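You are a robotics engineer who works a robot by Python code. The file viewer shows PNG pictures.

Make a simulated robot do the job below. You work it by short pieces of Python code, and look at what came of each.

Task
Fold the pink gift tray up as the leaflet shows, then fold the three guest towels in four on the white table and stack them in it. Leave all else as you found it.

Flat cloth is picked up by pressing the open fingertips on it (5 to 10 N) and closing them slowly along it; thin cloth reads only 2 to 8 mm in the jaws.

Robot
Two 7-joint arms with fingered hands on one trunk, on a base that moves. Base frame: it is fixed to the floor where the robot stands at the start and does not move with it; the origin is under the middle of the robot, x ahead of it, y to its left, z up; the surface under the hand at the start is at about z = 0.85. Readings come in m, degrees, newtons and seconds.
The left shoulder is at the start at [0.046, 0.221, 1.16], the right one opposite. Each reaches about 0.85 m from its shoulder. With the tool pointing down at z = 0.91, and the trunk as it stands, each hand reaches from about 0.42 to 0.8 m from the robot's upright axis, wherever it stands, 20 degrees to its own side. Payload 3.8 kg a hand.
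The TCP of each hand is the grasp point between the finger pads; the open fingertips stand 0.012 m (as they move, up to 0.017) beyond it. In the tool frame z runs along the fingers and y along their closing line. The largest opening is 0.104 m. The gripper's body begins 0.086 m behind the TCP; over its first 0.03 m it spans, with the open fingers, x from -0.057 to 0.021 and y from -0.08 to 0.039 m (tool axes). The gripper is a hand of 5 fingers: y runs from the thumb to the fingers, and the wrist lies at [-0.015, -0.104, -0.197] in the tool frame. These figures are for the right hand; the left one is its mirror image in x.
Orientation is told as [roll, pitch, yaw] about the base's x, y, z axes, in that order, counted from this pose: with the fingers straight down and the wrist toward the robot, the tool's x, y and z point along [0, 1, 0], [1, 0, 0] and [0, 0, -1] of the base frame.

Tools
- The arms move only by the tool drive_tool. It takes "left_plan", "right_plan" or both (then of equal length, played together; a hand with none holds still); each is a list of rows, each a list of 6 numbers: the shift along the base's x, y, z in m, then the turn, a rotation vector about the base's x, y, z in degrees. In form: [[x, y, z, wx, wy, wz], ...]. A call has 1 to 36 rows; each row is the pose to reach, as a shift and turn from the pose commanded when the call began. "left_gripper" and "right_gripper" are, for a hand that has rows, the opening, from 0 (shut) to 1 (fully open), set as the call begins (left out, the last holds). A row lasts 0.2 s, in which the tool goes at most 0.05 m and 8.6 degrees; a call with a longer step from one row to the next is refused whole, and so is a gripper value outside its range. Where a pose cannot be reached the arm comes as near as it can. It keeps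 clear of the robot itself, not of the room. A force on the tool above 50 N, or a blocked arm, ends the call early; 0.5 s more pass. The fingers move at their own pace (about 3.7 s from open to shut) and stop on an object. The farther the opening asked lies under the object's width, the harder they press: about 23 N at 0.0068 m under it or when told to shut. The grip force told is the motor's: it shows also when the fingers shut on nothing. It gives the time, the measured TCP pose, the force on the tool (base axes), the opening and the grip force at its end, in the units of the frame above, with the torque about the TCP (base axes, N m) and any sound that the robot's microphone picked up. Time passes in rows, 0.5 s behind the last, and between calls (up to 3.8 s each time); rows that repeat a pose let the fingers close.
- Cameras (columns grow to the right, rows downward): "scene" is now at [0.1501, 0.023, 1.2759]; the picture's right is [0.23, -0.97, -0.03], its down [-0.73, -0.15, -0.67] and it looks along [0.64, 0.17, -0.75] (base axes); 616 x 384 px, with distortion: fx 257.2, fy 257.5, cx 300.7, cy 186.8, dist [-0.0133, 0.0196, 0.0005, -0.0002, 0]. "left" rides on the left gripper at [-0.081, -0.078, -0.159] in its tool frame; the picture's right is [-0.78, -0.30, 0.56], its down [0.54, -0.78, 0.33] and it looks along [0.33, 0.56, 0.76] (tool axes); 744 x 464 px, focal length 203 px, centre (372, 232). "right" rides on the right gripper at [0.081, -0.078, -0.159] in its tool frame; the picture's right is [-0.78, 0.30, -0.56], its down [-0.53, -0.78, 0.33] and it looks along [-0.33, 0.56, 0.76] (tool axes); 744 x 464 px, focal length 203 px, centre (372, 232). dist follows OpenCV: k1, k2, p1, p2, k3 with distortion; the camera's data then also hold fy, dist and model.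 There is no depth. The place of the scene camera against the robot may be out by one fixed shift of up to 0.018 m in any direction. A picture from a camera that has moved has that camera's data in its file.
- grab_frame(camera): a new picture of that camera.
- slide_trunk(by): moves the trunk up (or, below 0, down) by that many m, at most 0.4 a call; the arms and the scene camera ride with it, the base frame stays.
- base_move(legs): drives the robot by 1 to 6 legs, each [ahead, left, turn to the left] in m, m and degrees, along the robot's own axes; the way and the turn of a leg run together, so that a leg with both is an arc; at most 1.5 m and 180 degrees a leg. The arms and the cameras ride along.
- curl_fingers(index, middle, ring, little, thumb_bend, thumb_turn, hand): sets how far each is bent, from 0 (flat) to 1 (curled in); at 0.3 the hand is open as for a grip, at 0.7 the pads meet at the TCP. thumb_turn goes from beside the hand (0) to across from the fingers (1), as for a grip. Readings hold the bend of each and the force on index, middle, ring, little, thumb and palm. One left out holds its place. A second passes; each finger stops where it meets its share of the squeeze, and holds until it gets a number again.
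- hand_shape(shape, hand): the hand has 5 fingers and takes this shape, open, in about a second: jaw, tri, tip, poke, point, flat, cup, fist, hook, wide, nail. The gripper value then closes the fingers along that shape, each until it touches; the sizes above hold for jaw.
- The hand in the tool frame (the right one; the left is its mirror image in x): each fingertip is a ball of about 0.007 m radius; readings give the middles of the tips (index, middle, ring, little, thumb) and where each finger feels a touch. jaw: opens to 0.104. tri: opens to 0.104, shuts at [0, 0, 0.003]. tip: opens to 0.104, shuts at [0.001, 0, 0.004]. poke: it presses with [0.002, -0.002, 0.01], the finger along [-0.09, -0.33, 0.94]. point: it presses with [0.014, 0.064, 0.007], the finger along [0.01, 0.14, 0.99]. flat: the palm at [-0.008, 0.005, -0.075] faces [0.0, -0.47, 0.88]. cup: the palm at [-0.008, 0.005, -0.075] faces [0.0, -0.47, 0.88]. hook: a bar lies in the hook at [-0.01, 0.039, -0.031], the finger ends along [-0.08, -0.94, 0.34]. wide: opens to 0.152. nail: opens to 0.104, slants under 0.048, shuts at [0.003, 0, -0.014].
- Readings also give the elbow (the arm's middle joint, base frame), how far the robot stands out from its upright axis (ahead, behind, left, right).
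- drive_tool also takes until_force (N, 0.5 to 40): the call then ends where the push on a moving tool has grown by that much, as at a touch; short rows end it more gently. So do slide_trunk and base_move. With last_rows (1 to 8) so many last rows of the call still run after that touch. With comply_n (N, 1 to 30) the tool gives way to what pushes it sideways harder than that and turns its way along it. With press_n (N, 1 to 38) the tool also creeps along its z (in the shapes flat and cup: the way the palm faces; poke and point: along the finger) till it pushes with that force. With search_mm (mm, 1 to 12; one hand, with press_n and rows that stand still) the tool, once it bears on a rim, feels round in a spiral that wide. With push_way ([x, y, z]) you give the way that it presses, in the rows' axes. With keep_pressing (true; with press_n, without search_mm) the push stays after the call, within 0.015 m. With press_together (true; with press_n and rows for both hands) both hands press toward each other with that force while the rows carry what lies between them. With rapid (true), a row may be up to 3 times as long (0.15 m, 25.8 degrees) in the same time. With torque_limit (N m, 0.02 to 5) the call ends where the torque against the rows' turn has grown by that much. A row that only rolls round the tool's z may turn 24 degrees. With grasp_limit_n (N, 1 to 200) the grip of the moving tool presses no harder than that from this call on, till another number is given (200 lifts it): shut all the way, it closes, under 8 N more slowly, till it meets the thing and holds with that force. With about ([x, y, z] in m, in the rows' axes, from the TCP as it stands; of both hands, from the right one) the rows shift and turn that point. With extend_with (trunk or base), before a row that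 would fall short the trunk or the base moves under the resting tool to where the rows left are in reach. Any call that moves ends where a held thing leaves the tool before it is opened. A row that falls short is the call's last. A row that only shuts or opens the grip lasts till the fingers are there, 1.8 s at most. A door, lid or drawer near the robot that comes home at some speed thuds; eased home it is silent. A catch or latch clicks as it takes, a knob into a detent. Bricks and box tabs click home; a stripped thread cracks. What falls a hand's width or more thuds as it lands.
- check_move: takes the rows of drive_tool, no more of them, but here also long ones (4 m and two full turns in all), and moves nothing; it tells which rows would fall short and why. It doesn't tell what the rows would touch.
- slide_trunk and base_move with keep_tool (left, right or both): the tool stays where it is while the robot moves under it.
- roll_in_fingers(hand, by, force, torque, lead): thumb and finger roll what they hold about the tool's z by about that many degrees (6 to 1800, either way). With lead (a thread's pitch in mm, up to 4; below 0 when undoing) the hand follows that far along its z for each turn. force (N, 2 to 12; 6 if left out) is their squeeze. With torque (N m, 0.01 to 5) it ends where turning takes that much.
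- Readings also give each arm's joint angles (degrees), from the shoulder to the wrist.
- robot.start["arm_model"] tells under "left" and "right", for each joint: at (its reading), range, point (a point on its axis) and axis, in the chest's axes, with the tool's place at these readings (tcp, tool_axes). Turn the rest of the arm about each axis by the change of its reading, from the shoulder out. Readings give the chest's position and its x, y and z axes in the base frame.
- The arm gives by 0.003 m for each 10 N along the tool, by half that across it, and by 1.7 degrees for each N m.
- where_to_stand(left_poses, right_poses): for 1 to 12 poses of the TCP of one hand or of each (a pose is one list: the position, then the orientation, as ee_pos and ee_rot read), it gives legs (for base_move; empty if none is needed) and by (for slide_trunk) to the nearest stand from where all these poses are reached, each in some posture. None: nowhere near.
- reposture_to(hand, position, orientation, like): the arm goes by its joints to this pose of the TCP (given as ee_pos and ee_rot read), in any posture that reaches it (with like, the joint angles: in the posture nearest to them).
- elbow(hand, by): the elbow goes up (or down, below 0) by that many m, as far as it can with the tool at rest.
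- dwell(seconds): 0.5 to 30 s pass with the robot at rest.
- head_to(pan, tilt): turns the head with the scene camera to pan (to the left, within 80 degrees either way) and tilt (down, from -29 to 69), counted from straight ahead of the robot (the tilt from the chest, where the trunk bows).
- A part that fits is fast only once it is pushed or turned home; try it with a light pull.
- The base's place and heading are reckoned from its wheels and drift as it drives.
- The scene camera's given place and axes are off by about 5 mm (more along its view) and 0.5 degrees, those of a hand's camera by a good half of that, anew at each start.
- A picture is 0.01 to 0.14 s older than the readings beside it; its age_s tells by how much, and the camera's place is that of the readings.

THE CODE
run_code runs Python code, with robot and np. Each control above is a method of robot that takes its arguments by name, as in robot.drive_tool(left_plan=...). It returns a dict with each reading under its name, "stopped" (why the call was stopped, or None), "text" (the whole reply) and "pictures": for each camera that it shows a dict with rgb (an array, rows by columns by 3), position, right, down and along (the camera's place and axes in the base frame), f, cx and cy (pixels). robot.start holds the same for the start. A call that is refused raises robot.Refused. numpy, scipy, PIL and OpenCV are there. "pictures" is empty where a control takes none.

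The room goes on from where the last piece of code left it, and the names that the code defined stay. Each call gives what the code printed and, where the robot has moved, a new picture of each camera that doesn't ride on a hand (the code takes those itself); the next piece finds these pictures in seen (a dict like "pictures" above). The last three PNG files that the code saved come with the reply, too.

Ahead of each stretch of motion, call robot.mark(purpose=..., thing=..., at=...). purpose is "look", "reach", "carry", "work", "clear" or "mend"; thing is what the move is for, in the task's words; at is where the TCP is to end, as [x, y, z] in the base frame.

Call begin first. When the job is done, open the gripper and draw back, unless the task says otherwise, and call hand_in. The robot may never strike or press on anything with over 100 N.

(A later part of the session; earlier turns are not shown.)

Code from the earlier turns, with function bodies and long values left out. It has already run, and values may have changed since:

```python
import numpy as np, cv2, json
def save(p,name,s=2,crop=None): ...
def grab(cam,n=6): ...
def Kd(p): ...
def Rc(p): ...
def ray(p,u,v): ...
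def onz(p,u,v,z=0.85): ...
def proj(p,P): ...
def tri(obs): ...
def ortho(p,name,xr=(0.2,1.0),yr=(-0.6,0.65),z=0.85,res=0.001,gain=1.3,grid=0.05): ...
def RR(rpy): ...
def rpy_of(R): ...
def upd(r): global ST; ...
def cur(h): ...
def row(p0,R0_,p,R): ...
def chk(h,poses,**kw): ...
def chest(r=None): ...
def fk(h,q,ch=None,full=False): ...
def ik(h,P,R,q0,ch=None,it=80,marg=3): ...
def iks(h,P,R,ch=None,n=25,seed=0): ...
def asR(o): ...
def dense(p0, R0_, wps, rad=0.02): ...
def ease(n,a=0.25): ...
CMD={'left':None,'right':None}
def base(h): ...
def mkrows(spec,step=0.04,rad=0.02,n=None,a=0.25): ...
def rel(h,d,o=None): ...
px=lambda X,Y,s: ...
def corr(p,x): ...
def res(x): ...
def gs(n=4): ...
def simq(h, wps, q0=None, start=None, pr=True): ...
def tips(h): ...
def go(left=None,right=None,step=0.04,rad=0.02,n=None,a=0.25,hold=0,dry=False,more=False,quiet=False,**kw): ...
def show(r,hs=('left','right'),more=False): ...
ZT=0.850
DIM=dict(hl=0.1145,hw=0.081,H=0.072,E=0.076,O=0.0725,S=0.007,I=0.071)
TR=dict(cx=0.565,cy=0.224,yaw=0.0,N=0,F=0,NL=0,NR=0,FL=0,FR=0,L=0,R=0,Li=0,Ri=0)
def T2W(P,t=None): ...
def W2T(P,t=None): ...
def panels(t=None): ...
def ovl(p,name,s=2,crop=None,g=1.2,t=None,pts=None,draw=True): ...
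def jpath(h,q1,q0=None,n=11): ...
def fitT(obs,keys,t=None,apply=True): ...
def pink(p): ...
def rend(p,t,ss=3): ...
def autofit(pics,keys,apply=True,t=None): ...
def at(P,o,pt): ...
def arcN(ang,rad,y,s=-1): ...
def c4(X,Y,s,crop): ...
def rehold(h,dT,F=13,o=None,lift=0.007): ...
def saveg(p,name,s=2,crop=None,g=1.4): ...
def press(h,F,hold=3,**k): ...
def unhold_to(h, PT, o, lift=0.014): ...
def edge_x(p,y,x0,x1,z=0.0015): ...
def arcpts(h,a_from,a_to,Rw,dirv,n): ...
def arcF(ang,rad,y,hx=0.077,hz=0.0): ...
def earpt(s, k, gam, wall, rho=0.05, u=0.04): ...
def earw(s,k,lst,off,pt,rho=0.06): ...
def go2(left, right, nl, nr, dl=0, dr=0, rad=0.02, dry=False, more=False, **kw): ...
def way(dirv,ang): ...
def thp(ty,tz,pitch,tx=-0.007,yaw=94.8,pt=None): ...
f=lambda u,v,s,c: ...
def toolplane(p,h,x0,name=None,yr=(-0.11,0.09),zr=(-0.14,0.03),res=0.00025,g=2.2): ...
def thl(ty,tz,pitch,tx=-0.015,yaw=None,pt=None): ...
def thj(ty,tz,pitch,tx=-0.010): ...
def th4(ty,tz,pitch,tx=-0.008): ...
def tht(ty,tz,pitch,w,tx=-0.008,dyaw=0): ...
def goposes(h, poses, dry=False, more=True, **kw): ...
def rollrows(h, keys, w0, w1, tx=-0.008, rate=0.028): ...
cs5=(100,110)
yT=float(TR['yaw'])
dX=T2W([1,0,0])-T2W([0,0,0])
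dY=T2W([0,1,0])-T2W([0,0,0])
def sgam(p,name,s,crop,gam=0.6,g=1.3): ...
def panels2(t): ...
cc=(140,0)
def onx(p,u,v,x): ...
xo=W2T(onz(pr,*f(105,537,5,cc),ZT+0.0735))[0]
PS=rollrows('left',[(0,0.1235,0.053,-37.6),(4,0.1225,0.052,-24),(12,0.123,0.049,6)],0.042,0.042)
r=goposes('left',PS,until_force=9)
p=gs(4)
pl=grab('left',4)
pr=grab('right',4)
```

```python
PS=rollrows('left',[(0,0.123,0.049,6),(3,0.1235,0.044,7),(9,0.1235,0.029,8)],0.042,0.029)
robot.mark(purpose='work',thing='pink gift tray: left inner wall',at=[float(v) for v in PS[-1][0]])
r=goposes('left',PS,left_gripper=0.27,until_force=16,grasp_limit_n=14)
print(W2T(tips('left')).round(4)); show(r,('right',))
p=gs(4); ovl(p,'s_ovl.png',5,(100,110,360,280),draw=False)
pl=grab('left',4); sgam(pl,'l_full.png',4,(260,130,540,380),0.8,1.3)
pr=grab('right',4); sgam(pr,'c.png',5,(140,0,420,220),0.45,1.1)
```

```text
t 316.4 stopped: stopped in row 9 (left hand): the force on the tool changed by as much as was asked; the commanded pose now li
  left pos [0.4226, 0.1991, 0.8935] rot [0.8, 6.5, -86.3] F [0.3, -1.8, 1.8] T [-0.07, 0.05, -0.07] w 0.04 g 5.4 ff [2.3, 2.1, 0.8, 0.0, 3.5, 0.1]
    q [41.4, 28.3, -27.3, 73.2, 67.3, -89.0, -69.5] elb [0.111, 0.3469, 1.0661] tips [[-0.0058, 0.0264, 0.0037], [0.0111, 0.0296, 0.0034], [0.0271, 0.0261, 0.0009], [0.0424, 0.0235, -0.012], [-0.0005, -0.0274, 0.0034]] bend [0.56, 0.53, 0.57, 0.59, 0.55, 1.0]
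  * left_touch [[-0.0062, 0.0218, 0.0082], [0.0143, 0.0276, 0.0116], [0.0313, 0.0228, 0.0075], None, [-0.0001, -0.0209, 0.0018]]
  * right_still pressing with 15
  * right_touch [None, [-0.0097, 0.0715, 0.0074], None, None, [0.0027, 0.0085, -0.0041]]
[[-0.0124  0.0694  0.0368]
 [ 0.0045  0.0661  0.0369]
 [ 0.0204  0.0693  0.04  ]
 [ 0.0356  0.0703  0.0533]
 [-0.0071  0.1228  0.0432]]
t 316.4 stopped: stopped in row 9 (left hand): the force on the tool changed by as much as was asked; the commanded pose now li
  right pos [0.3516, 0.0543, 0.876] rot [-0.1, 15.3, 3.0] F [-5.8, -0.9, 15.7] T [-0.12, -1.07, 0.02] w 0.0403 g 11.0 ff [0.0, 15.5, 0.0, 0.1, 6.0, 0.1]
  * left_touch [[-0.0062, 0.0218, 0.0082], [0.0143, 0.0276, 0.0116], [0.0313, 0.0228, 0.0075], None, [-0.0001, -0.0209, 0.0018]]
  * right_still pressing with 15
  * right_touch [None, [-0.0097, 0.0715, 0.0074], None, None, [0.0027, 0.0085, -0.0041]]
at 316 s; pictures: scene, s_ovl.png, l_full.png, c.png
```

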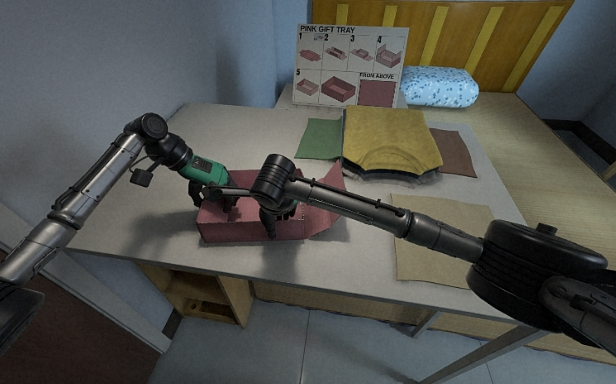

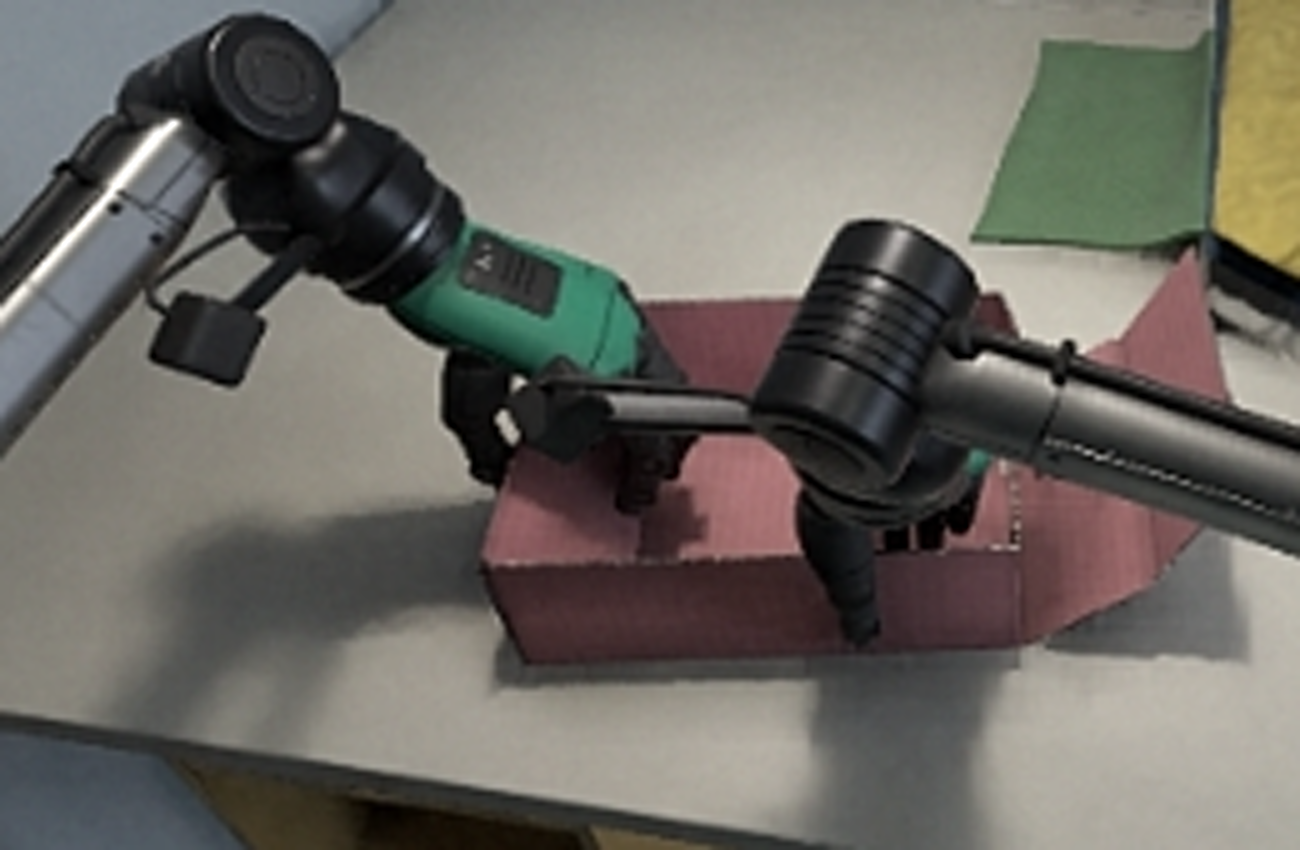

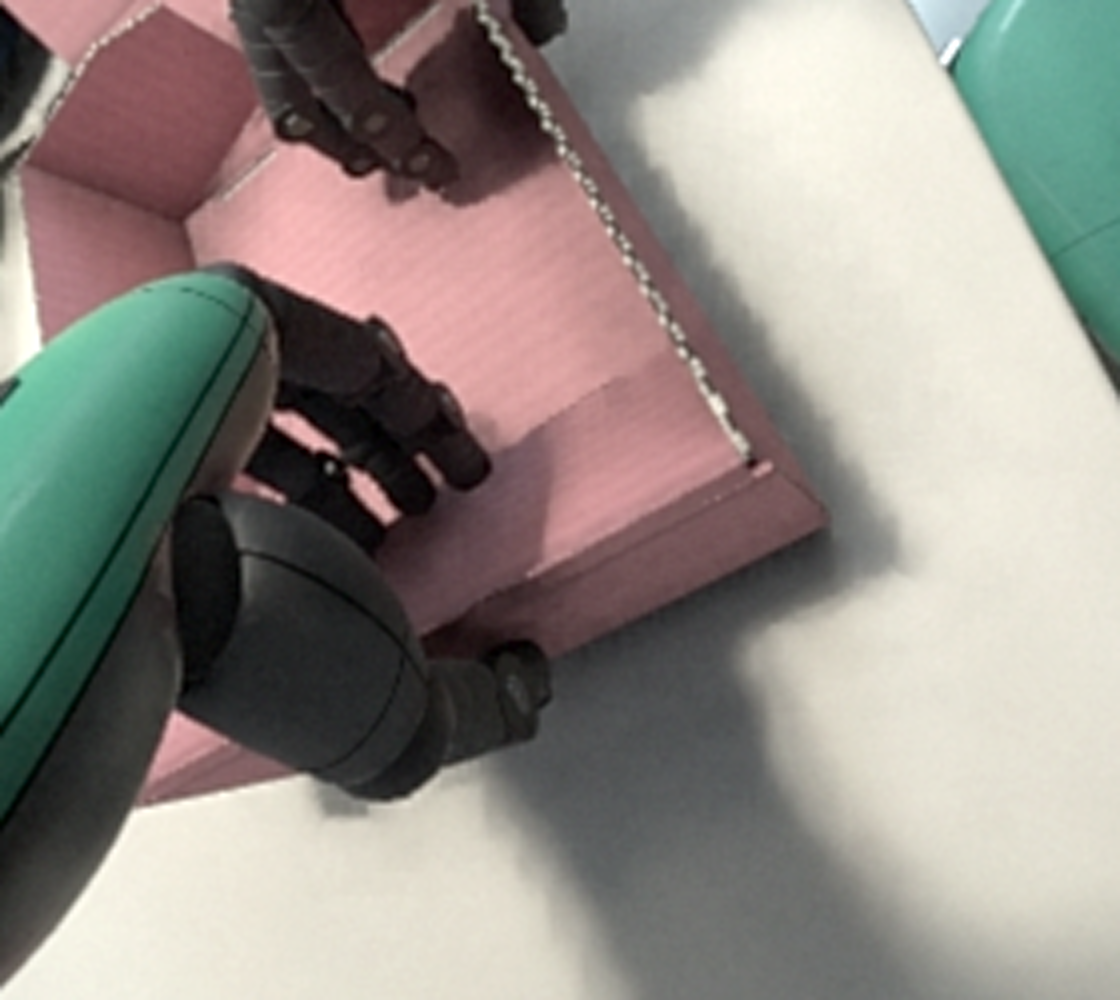

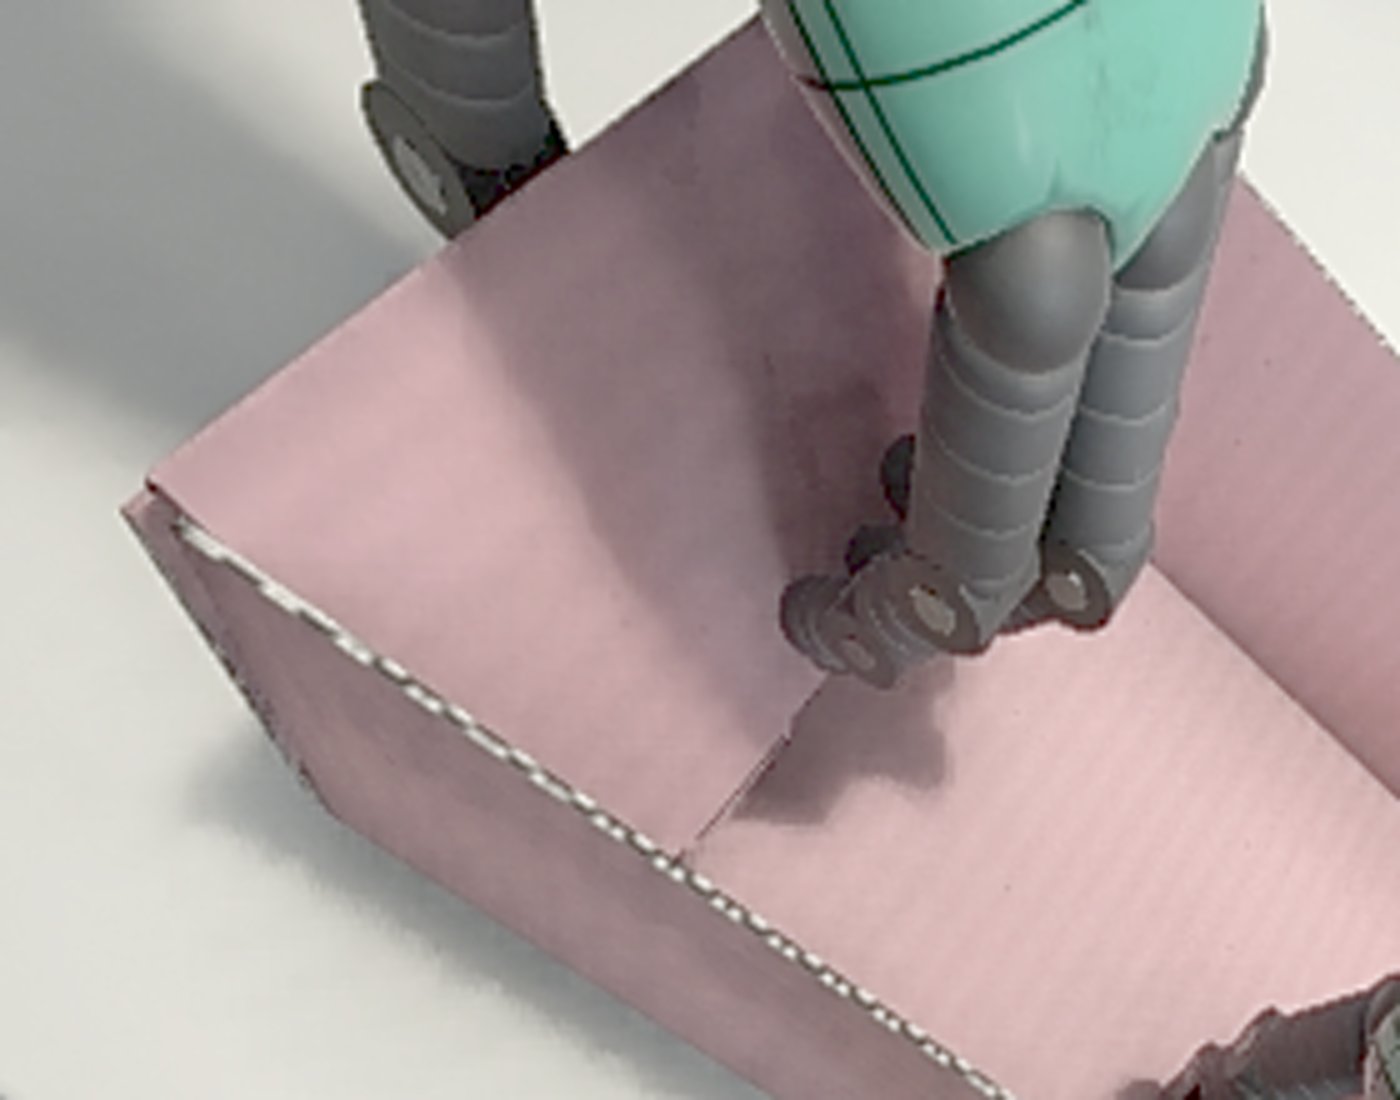

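```python
CMD['left']=None
PS=rollrows('left',[(0,0.1228,0.0432,6.5),(13,0.1228,0.042,11),(15,0.1228,0.042,11)],0.0395,0.014,rate=0.0105)
robot.mark(purpose='work',thing='pink gift tray: left inner wall',at=[float(v) for v in PS[-1][0]])
r=goposes('left',PS,left_gripper=0.0,until_force=14,grasp_limit_n=16)
print(W2T(tips('left')).round(4)); show(r,('right',))
p=gs(4); ovl(p,'s_ovl.png',5,(100,110,360,280),draw=False)
pl=grab('left',4); sgam(pl,'l_full.png',4,(260,130,540,380),0.8,1.3)
pr=grab('right',4); sgam(pr,'c.png',5,(140,0,420,220),0.45,1.1)
```

```text
t 319.6 stopped: 
  left pos [0.4222, 0.2075, 0.8928] rot [-0.1, 10.5, -86.3] F [2.0, -8.9, 2.9] T [-0.16, -0.04, -0.07] w 0.04 g 4.7 ff [3.7, 4.1, 2.0, 0.0, 0.8, 0.1]
    q [42.8, 28.6, -29.2, 72.9, 64.9, -90.5, -68.0] elb [0.1149, 0.3482, 1.071] tips [[-0.0061, 0.0277, 0.0038], [0.0113, 0.0302, 0.0037], [0.0282, 0.0261, 0.0009], [0.0424, 0.0235, -0.012], [-0.0001, -0.0227, 0.0018]] bend [0.54, 0.52, 0.56, 0.59, 0.56, 1.0]
  * left_mean force [2.13, -8.99, 2.86]
  * left_touch [[-0.0065, 0.0238, 0.0085], [0.0147, 0.0291, 0.0122], [0.0312, 0.0254, 0.0085], None, [0.0002, -0.0165, 0.0011]]
  * right_mean force [-4.49, 2.11, 14.26]
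  * right_still pressing with 15
  * right_touch [None, [-0.0118, 0.0753, 0.0056], None, None, [0.005, 0.0125, -0.0054]]
[[-0.0126  0.077   0.034 ]
 [ 0.0048  0.0745  0.0336]
 [ 0.0217  0.078   0.0371]
 [ 0.0359  0.0782  0.0502]
 [-0.0066  0.1262  0.0452]]
t 319.6 stopped: 
  right pos [0.3514, 0.0553, 0.8759] rot [0.1, 15.2, 3.5] F [-4.5, 1.9, 14.4] T [-0.03, -1.11, 0.22] w 0.0372 g 10.2 ff [0.1, 15.2, 0.0, 0.0, 5.1, 0.0]
  * left_mean force [2.13, -8.99, 2.86]
  * left_touch [[-0.0065, 0.0238, 0.0085], [0.0147, 0.0291, 0.0122], [0.0312, 0.0254, 0.0085], None, [0.0002, -0.0165, 0.0011]]
  * right_mean force [-4.49, 2.11, 14.26]
  * right_still pressing with 15
  * right_touch [None, [-0.0118, 0.0753, 0.0056], None, None, [0.005, 0.0125, -0.0054]]
at 320 s; pictures: scene, s_ovl.png, l_full.png, c.png
```

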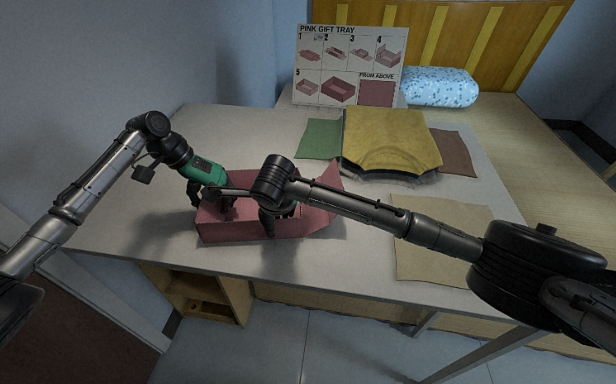

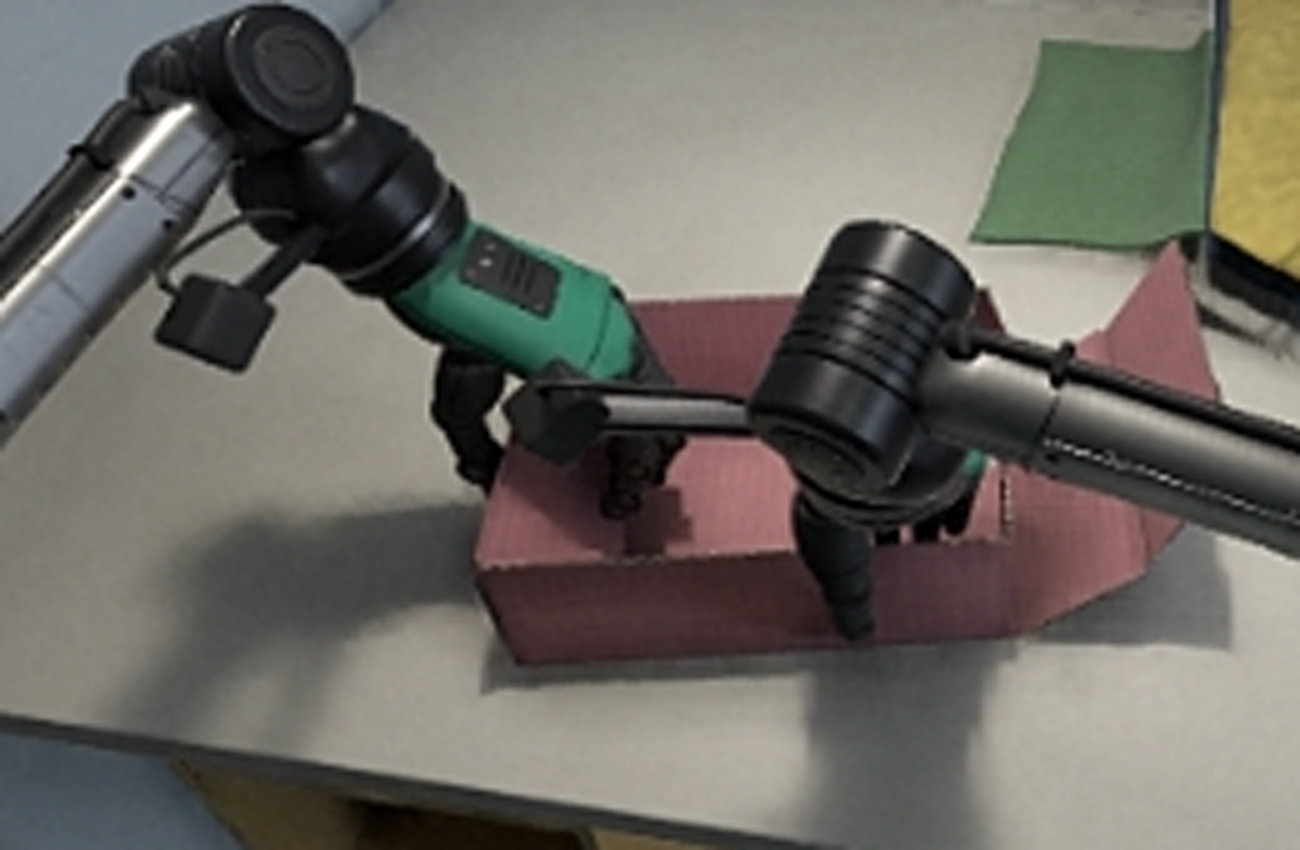

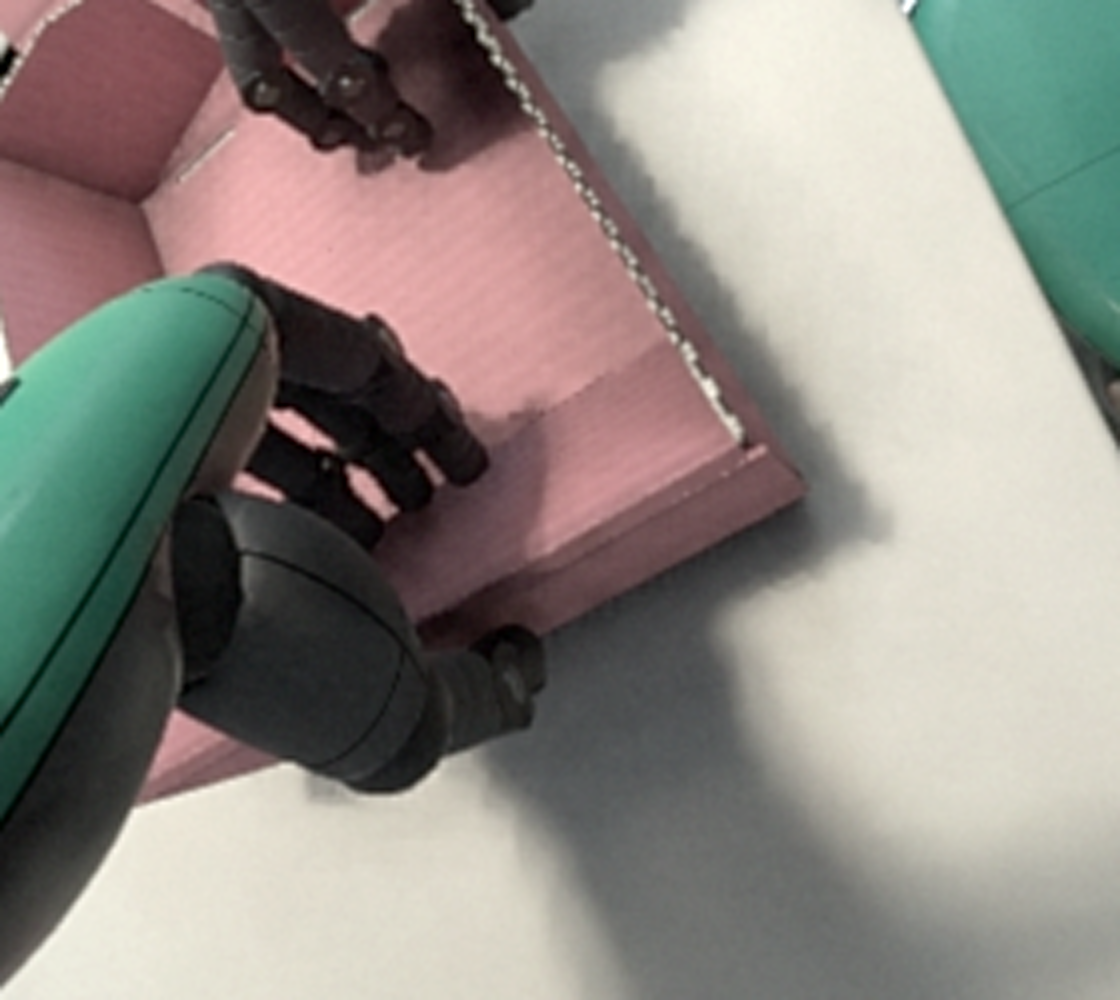

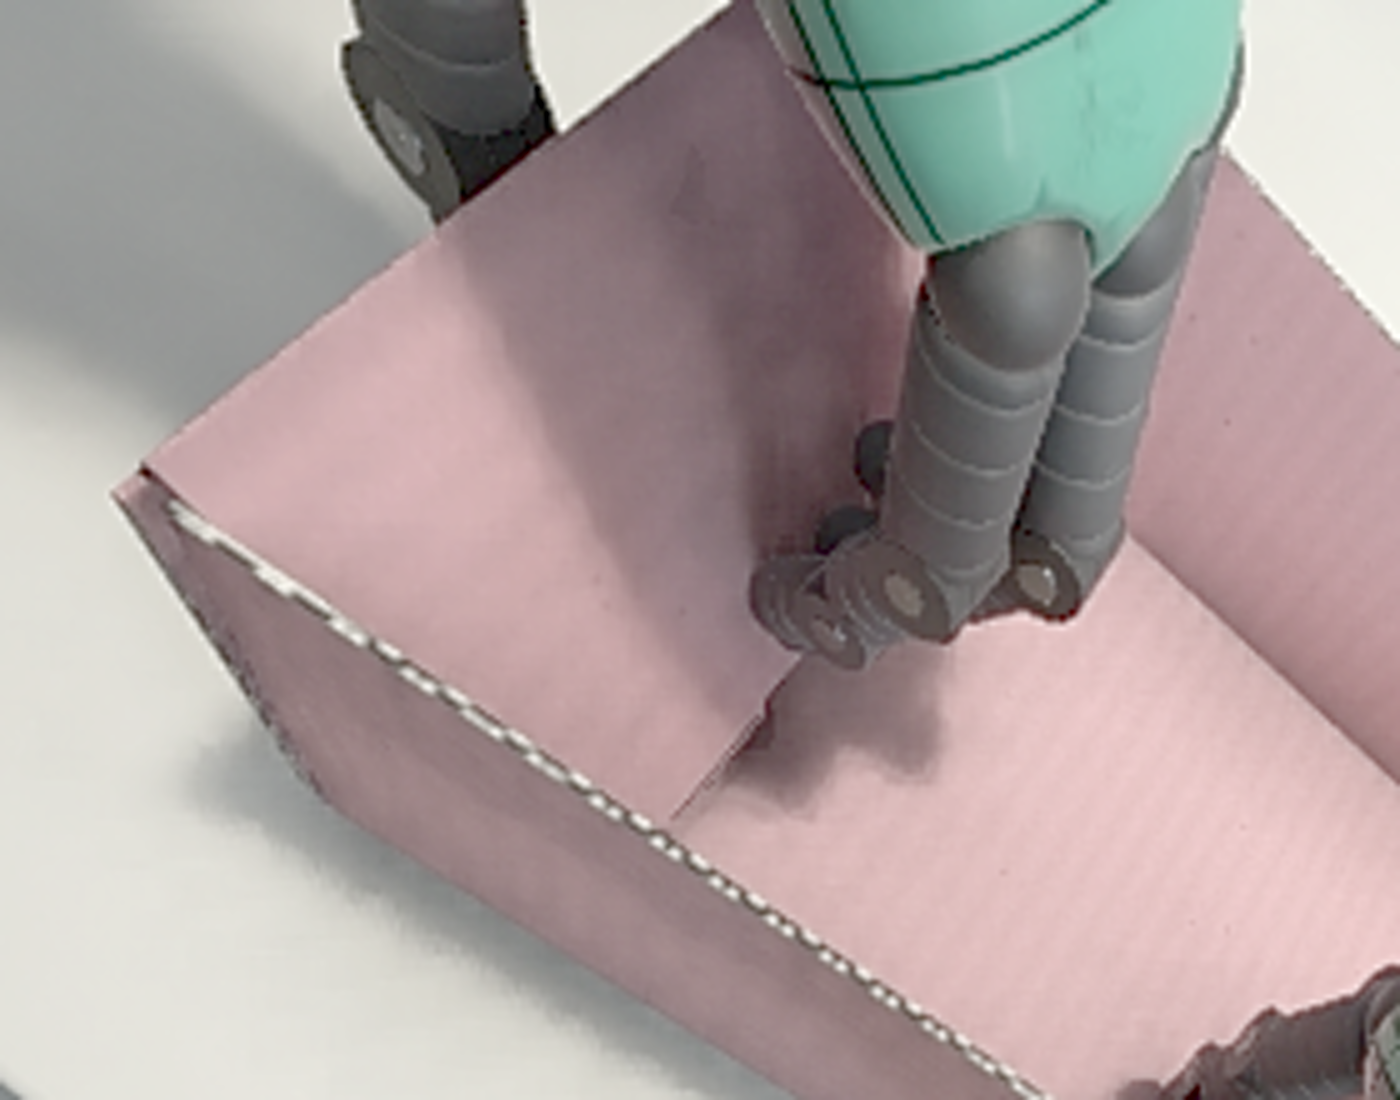

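```python
p=gs(12); pl=grab('left',12); pr=grab('right',16)
sgam(pr,'a.png',10,(230,0,350,90),0.5,1.5)
sgam(pr,'b.png',16,(150,75,210,135),0.6,1.15)
sgam(pl,'c.png',14,(410,205,480,275),0.8,1.2)
for P in ([0.034,0.108,0.074],[0.034,0.10,0.068],[0.01,0.10,0.06],[0.075,0.11,0.075]):
    print(P,((proj(pr,T2W(P))-[230,0]+.5)*10).round())
```

```text
[0.034, 0.108, 0.074] [[738.  97.]]
[0.034, 0.1, 0.068] [[823. 287.]]
[0.01, 0.1, 0.06] [[625. 568.]]
[0.075, 0.11, 0.075] [[1015. -202.]]
at 320 s; pictures: a.png, b.png, c.png
```

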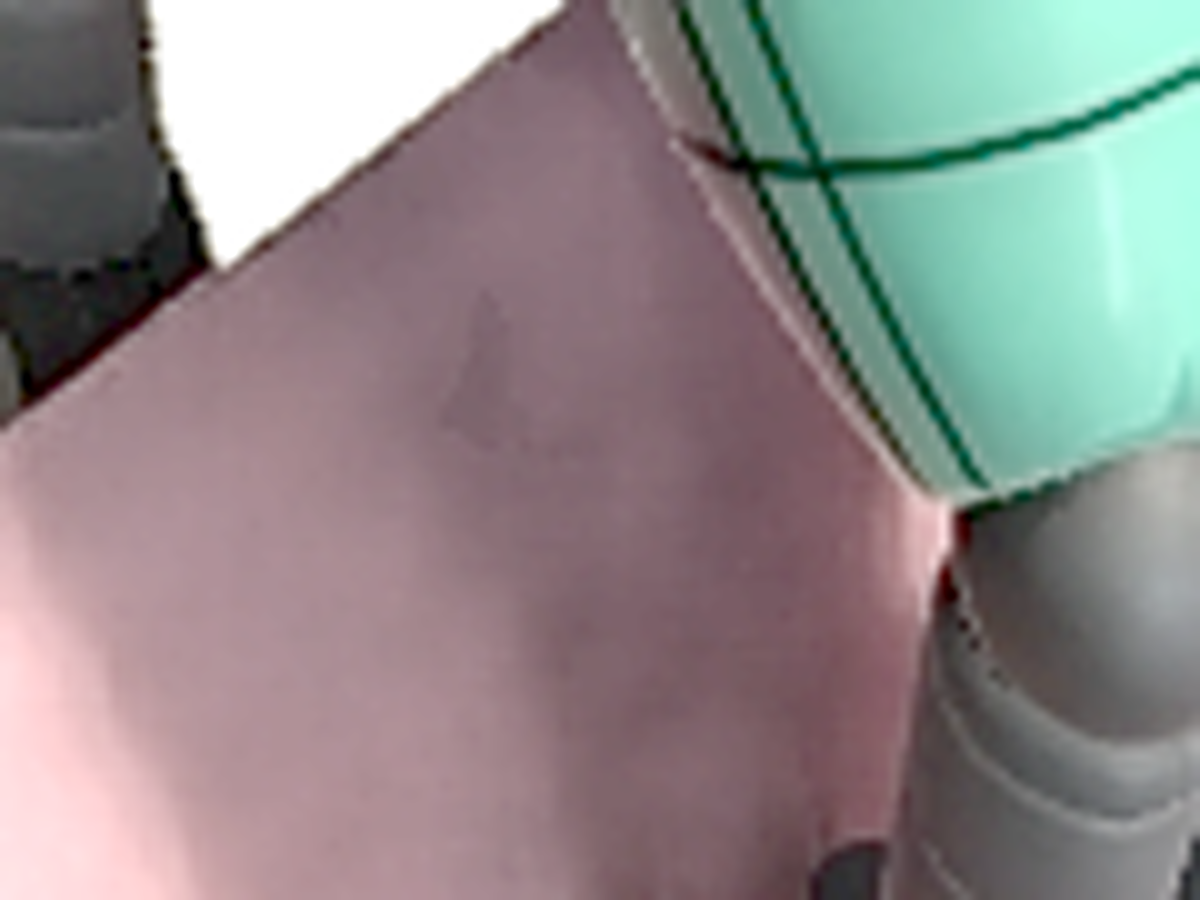

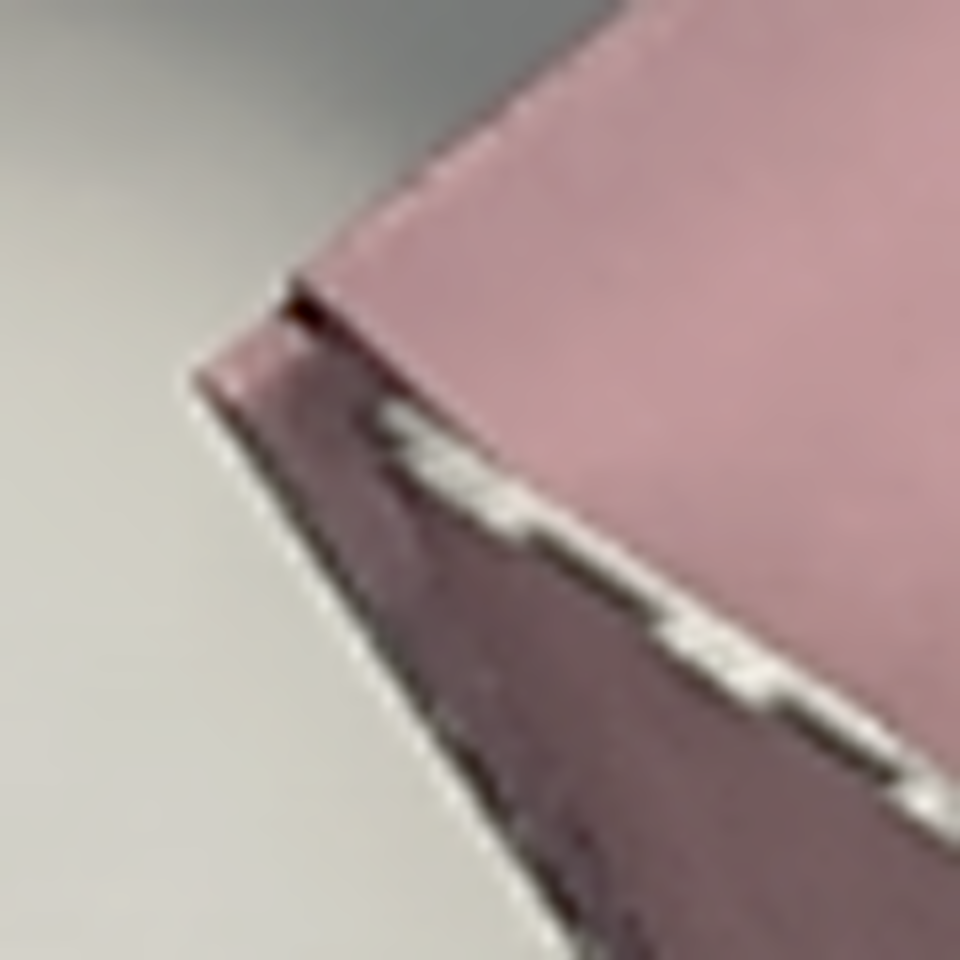

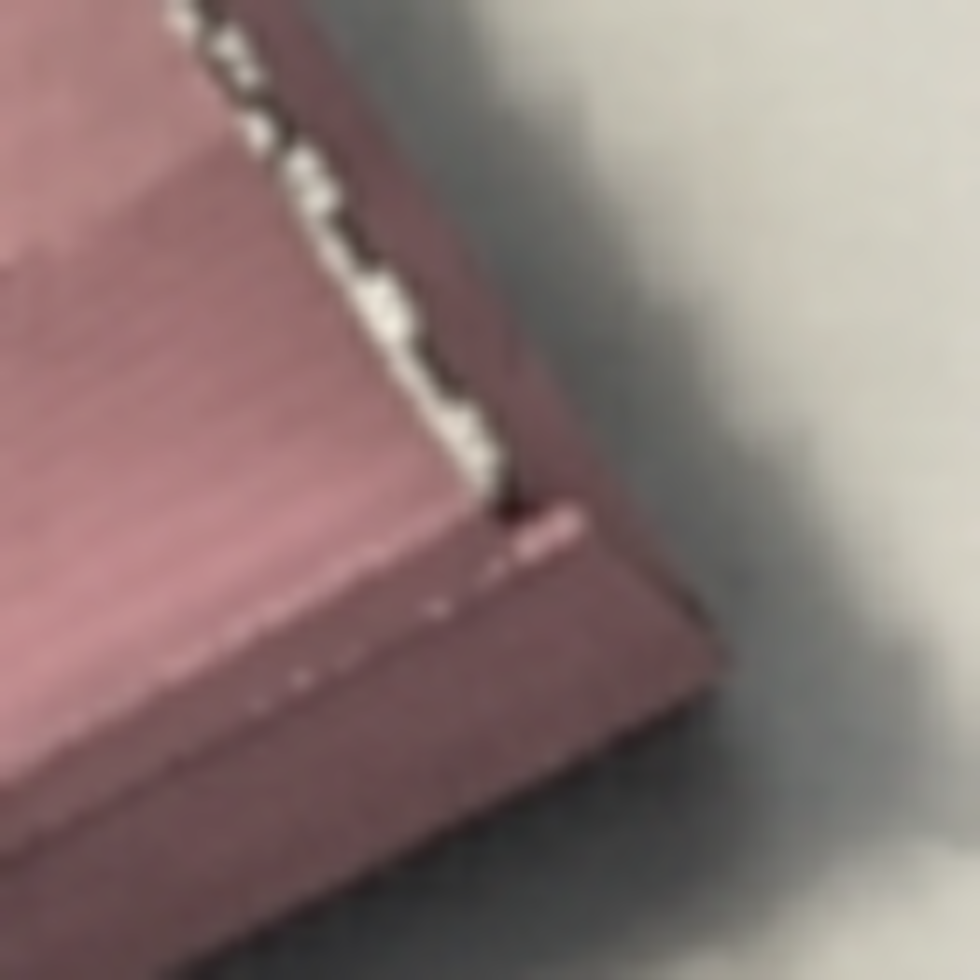

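```python
sgam(pl,'a.png',10,(245,115,345,200),0.7,1.2)
sgam(pr,'b.png',6,(380,120,560,280),0.6,1.3)
sgam(p,'c.png',12,(265,150,355,245),0.7,1.3)
```

```text
at 320 s; pictures: a.png, b.png, c.png
```

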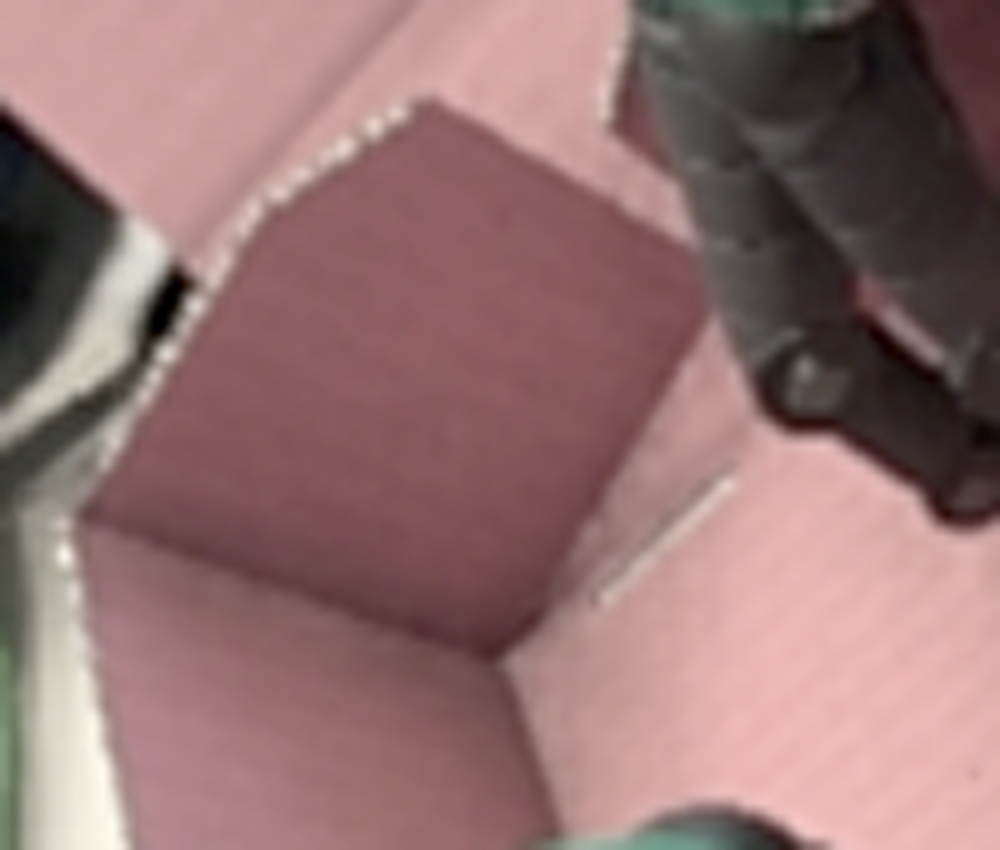

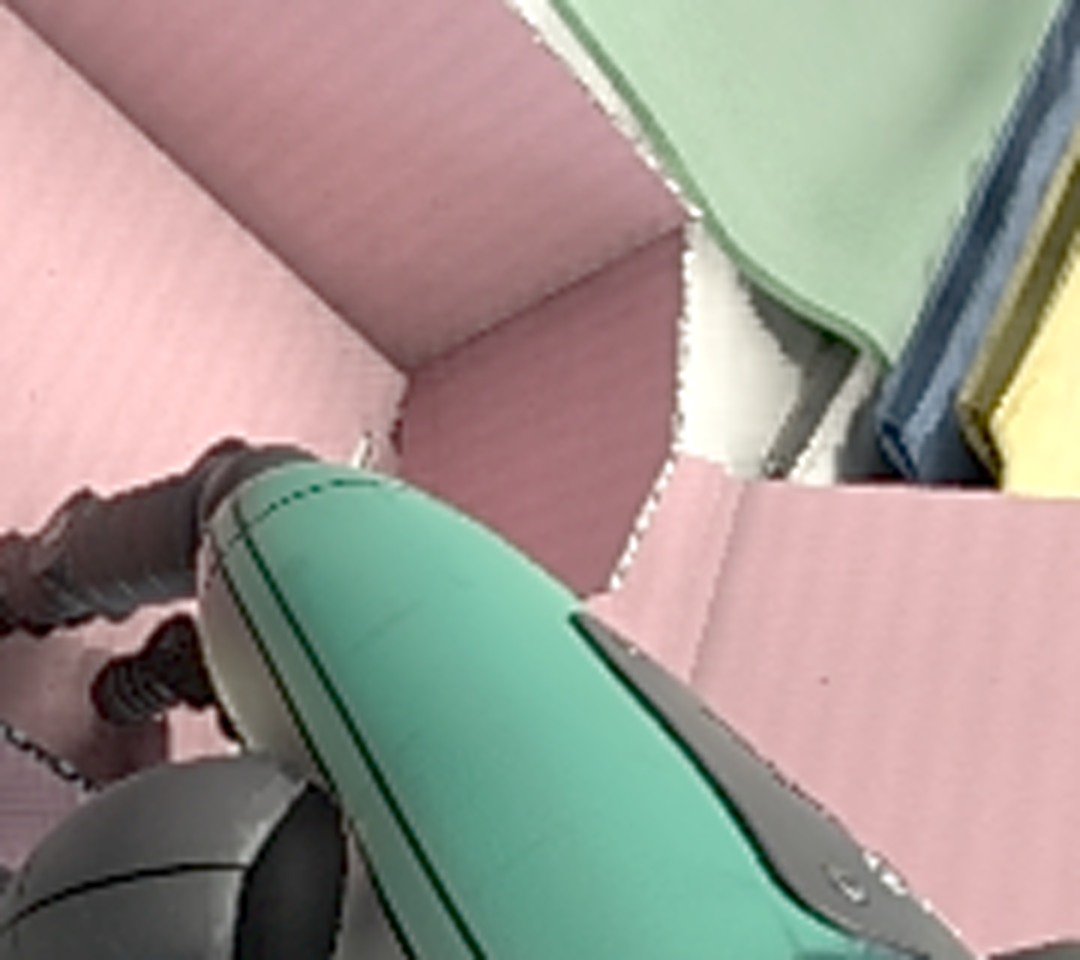

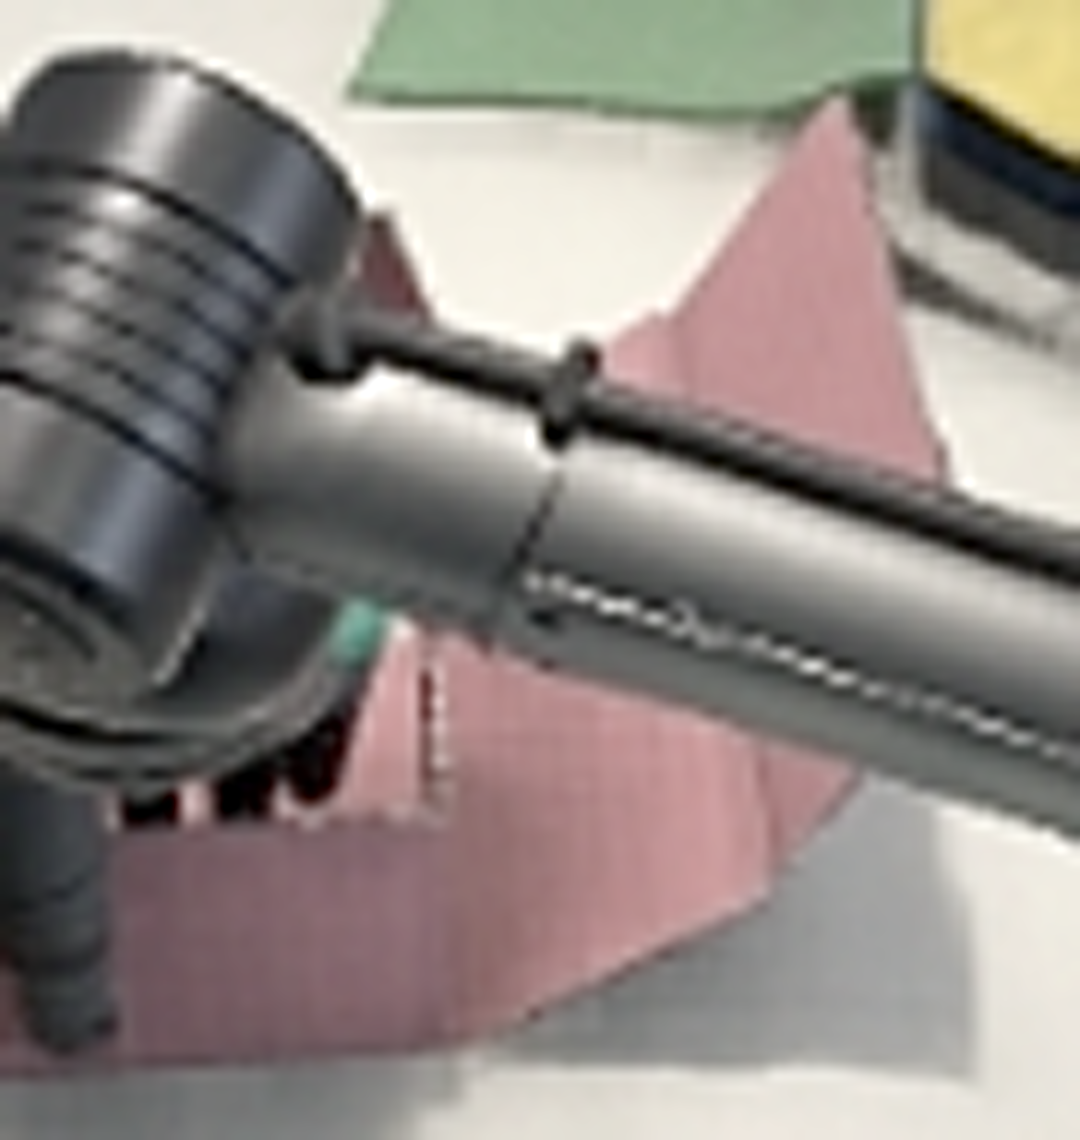

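```python
def ony(p,u,v,y):
    w=ray(p,u,v); o=np.array(p['position']); s=(y-W2T(o)[1])/(w@dY); return W2T(o+s*w)
c1=(245,115); c2=(380,120)
for nm,pp,s,c,b,t_ in (('left',pl,10,c1,(497,660),(78,515)),('right',pr,6,c2,(410,372),(686,218))):
    B=W2T(onz(pp,*f(*b,s,c),ZT+0.002)); Tt=ony(pp,*f(*t_,s,c),B[1]); d=Tt-B
    print(nm,B.round(4),Tt.round(4),'F',np.degrees(np.arctan2(d[2],d[0])).round(1),'len',np.linalg.norm(d).round(4))
Bt=tri([(pl,*f(497,660,10,c1)),(pr,*f(410,372,6,c2))]); Tt=tri([(pl,*f(78,515,10,c1)),(pr,*f(686,218,6,c2))]); Et=tri([(pl,*f(262,212,10,c1)),(pr,*f(674,450,6,c2))]); E2=tri([(pl,*f(428,98,10,c1)),(pr,*f(611,592,6,c2))])
for x in (Bt,Tt,Et,E2): print(W2T(x[0]).round(4),x[1])
```

```text
left [ 0.0834 -0.1125  0.002 ] [ 0.0927 -0.1125  0.0683] F 82.0 len 0.067
right [ 0.0844 -0.1063  0.002 ] [ 0.0957 -0.1063  0.0661] F 80.0 len 0.065
[ 0.0747 -0.0994  0.012 ] [0.0005, 0.0005]
[ 0.0818 -0.097   0.0759] [0.001, 0.001]
[ 0.034  -0.107   0.0787] [0.0008, 0.0008]
[ 0.0102 -0.1126  0.0699] [0.0008, 0.0008]
at 320 s; pictures: none, as the robot has not moved
```

```python
pL,RL=cur('left'); CMD['left']=None
robot.mark(purpose='mend',thing='pink gift tray: left inner wall',at=[float(v) for v in pL-0.005*dY])
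r=go(left=[rel('left',-0.0065*dY+[0,0,0.001],[0,6,yT-90])],n=4,left_gripper=0.37,grasp_limit_n=6)
print(W2T(tips('left')).round(4))
obs=[(p,f(475,567,5,cs5),'N',1),(p,f(516,665,5,cs5),'base',3),(p,f(1016,637,5,cs5),'base',2),(p,f(1008,538,5,cs5),'N',2),(p,f(988,288,5,cs5),'F',2),(p,f(1174,240,5,cs5),'Ri',1),(p,f(1146,570,5,cs5),'R',2)]
t_s=fitT(obs,['cx','cy','yaw','N','F','R','Ri'])
yT=float(TR['yaw']); dX=T2W([1,0,0])-T2W([0,0,0]); dY=T2W([0,1,0])-T2W([0,0,0])
CMD['right']=None; pR,RR_=cur('right')
W=[(pR+[0,0,0.075],RR_),(T2W([-0.025,-0.048,0.115]),[0,0,yT])]
q=simq('right',W+[(T2W([0,-0.048,0.04]),[0,0,yT])])
rows,ends=mkrows({'right':W},0.025,0.02,None,0.25)
rows['right_plan']=[[0.]*6]*3+rows['right_plan']
robot.mark(purpose='reach',thing='pink gift tray: both long walls',at=[float(v) for v in T2W([0,-0.048,0.045])])
r=upd(robot.drive_tool(**rows,right_gripper=1.0,grasp_limit_n=5)); show(r); CMD['right']=ends['right'] if not r['stopped'] else None
p=gs(4); ovl(p,'s_ovl.png',5,(100,110,360,280),draw=False)
```

```text
t 320.9 stopped: 
  left pos [0.4218, 0.206, 0.8921] rot [-0.3, 6.8, -86.2] F [1.7, -1.7, 2.7] T [0.02, 0.01, -0.01] w 0.0385 g 2.3 ff [2.0, 0.9, 0.3, 0.0, 1.4, 0.0]
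  * left_touch [[-0.007, 0.0221, 0.0082], [0.015, 0.0261, 0.0102], None, None, [0.0001, -0.0178, 0.0021]]
  * right_still pressing with 15
  * right_touch [None, [-0.0119, 0.0758, 0.0064], None, None, [0.0048, 0.0119, -0.005]]
[[-0.0124  0.0772  0.0351]
 [ 0.0039  0.0748  0.0347]
 [ 0.0214  0.078   0.0382]
 [ 0.0355  0.0774  0.051 ]
 [-0.0073  0.1268  0.0426]]
{'cx': np.float64(0.4407), 'cy': np.float64(0.1111), 'yaw': np.float64(4.3241), 'N': np.float64(90.572), 'F': np.float64(83.7514), 'R': np.float64(33.0413), 'Ri': np.float64(31.9082)} res [-0.2  0.2  0.6  0.1 -1.  -0.4  0.5 -0.3 -0.2  0.   0.4 -1.  -0.2  1.1]
[0.352 0.056 0.951] [ 0. 15.  3.] q [ 61.  13. -69.  93.  39. -94.  65.] elb [ 0.17 -0.26  1.11] err 0.0
[0.419 0.061 0.965] [0. 0. 4.] q [ 64.  13. -72.  90.  28. -84.  65.] elb [ 0.18 -0.26  1.12] err 0.0
[0.444 0.063 0.89 ] [0. 0. 4.] q [ 60.   9. -76.  77.  24. -72.  64.] elb [ 0.17 -0.24  1.1 ] err 0.0
t 322.2 stopped: stopped in row 3 (left hand): the held thing left the tool; the commanded pose is now the measured one
  left pos [0.423, 0.2053, 0.8914] rot [-0.3, 6.7, -86.2] F [0.4, -1.6, 1.1] T [0.0, 0.04, -0.04] w 0.0398 g 0.0 ff [0.0, 2.1, 0.0, 0.0, 0.2, 0.1]
  right pos [0.3555, 0.0553, 0.8771] rot [-0.1, 14.7, 3.2] F [1.1, 0.5, 2.9] T [-0.05, -0.22, 0.01] w 0.0972 g 0.1 ff [0.0, 2.8, 0.0, 0.1, 0.1, 0.0]
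  * left_touch [None, [0.0151, 0.0255, 0.012], None, None, None]
  * right_touch [None, [-0.0089, 0.0617, 0.0119], None, None, None]
at 322 s; pictures: scene, s_ovl.png
```

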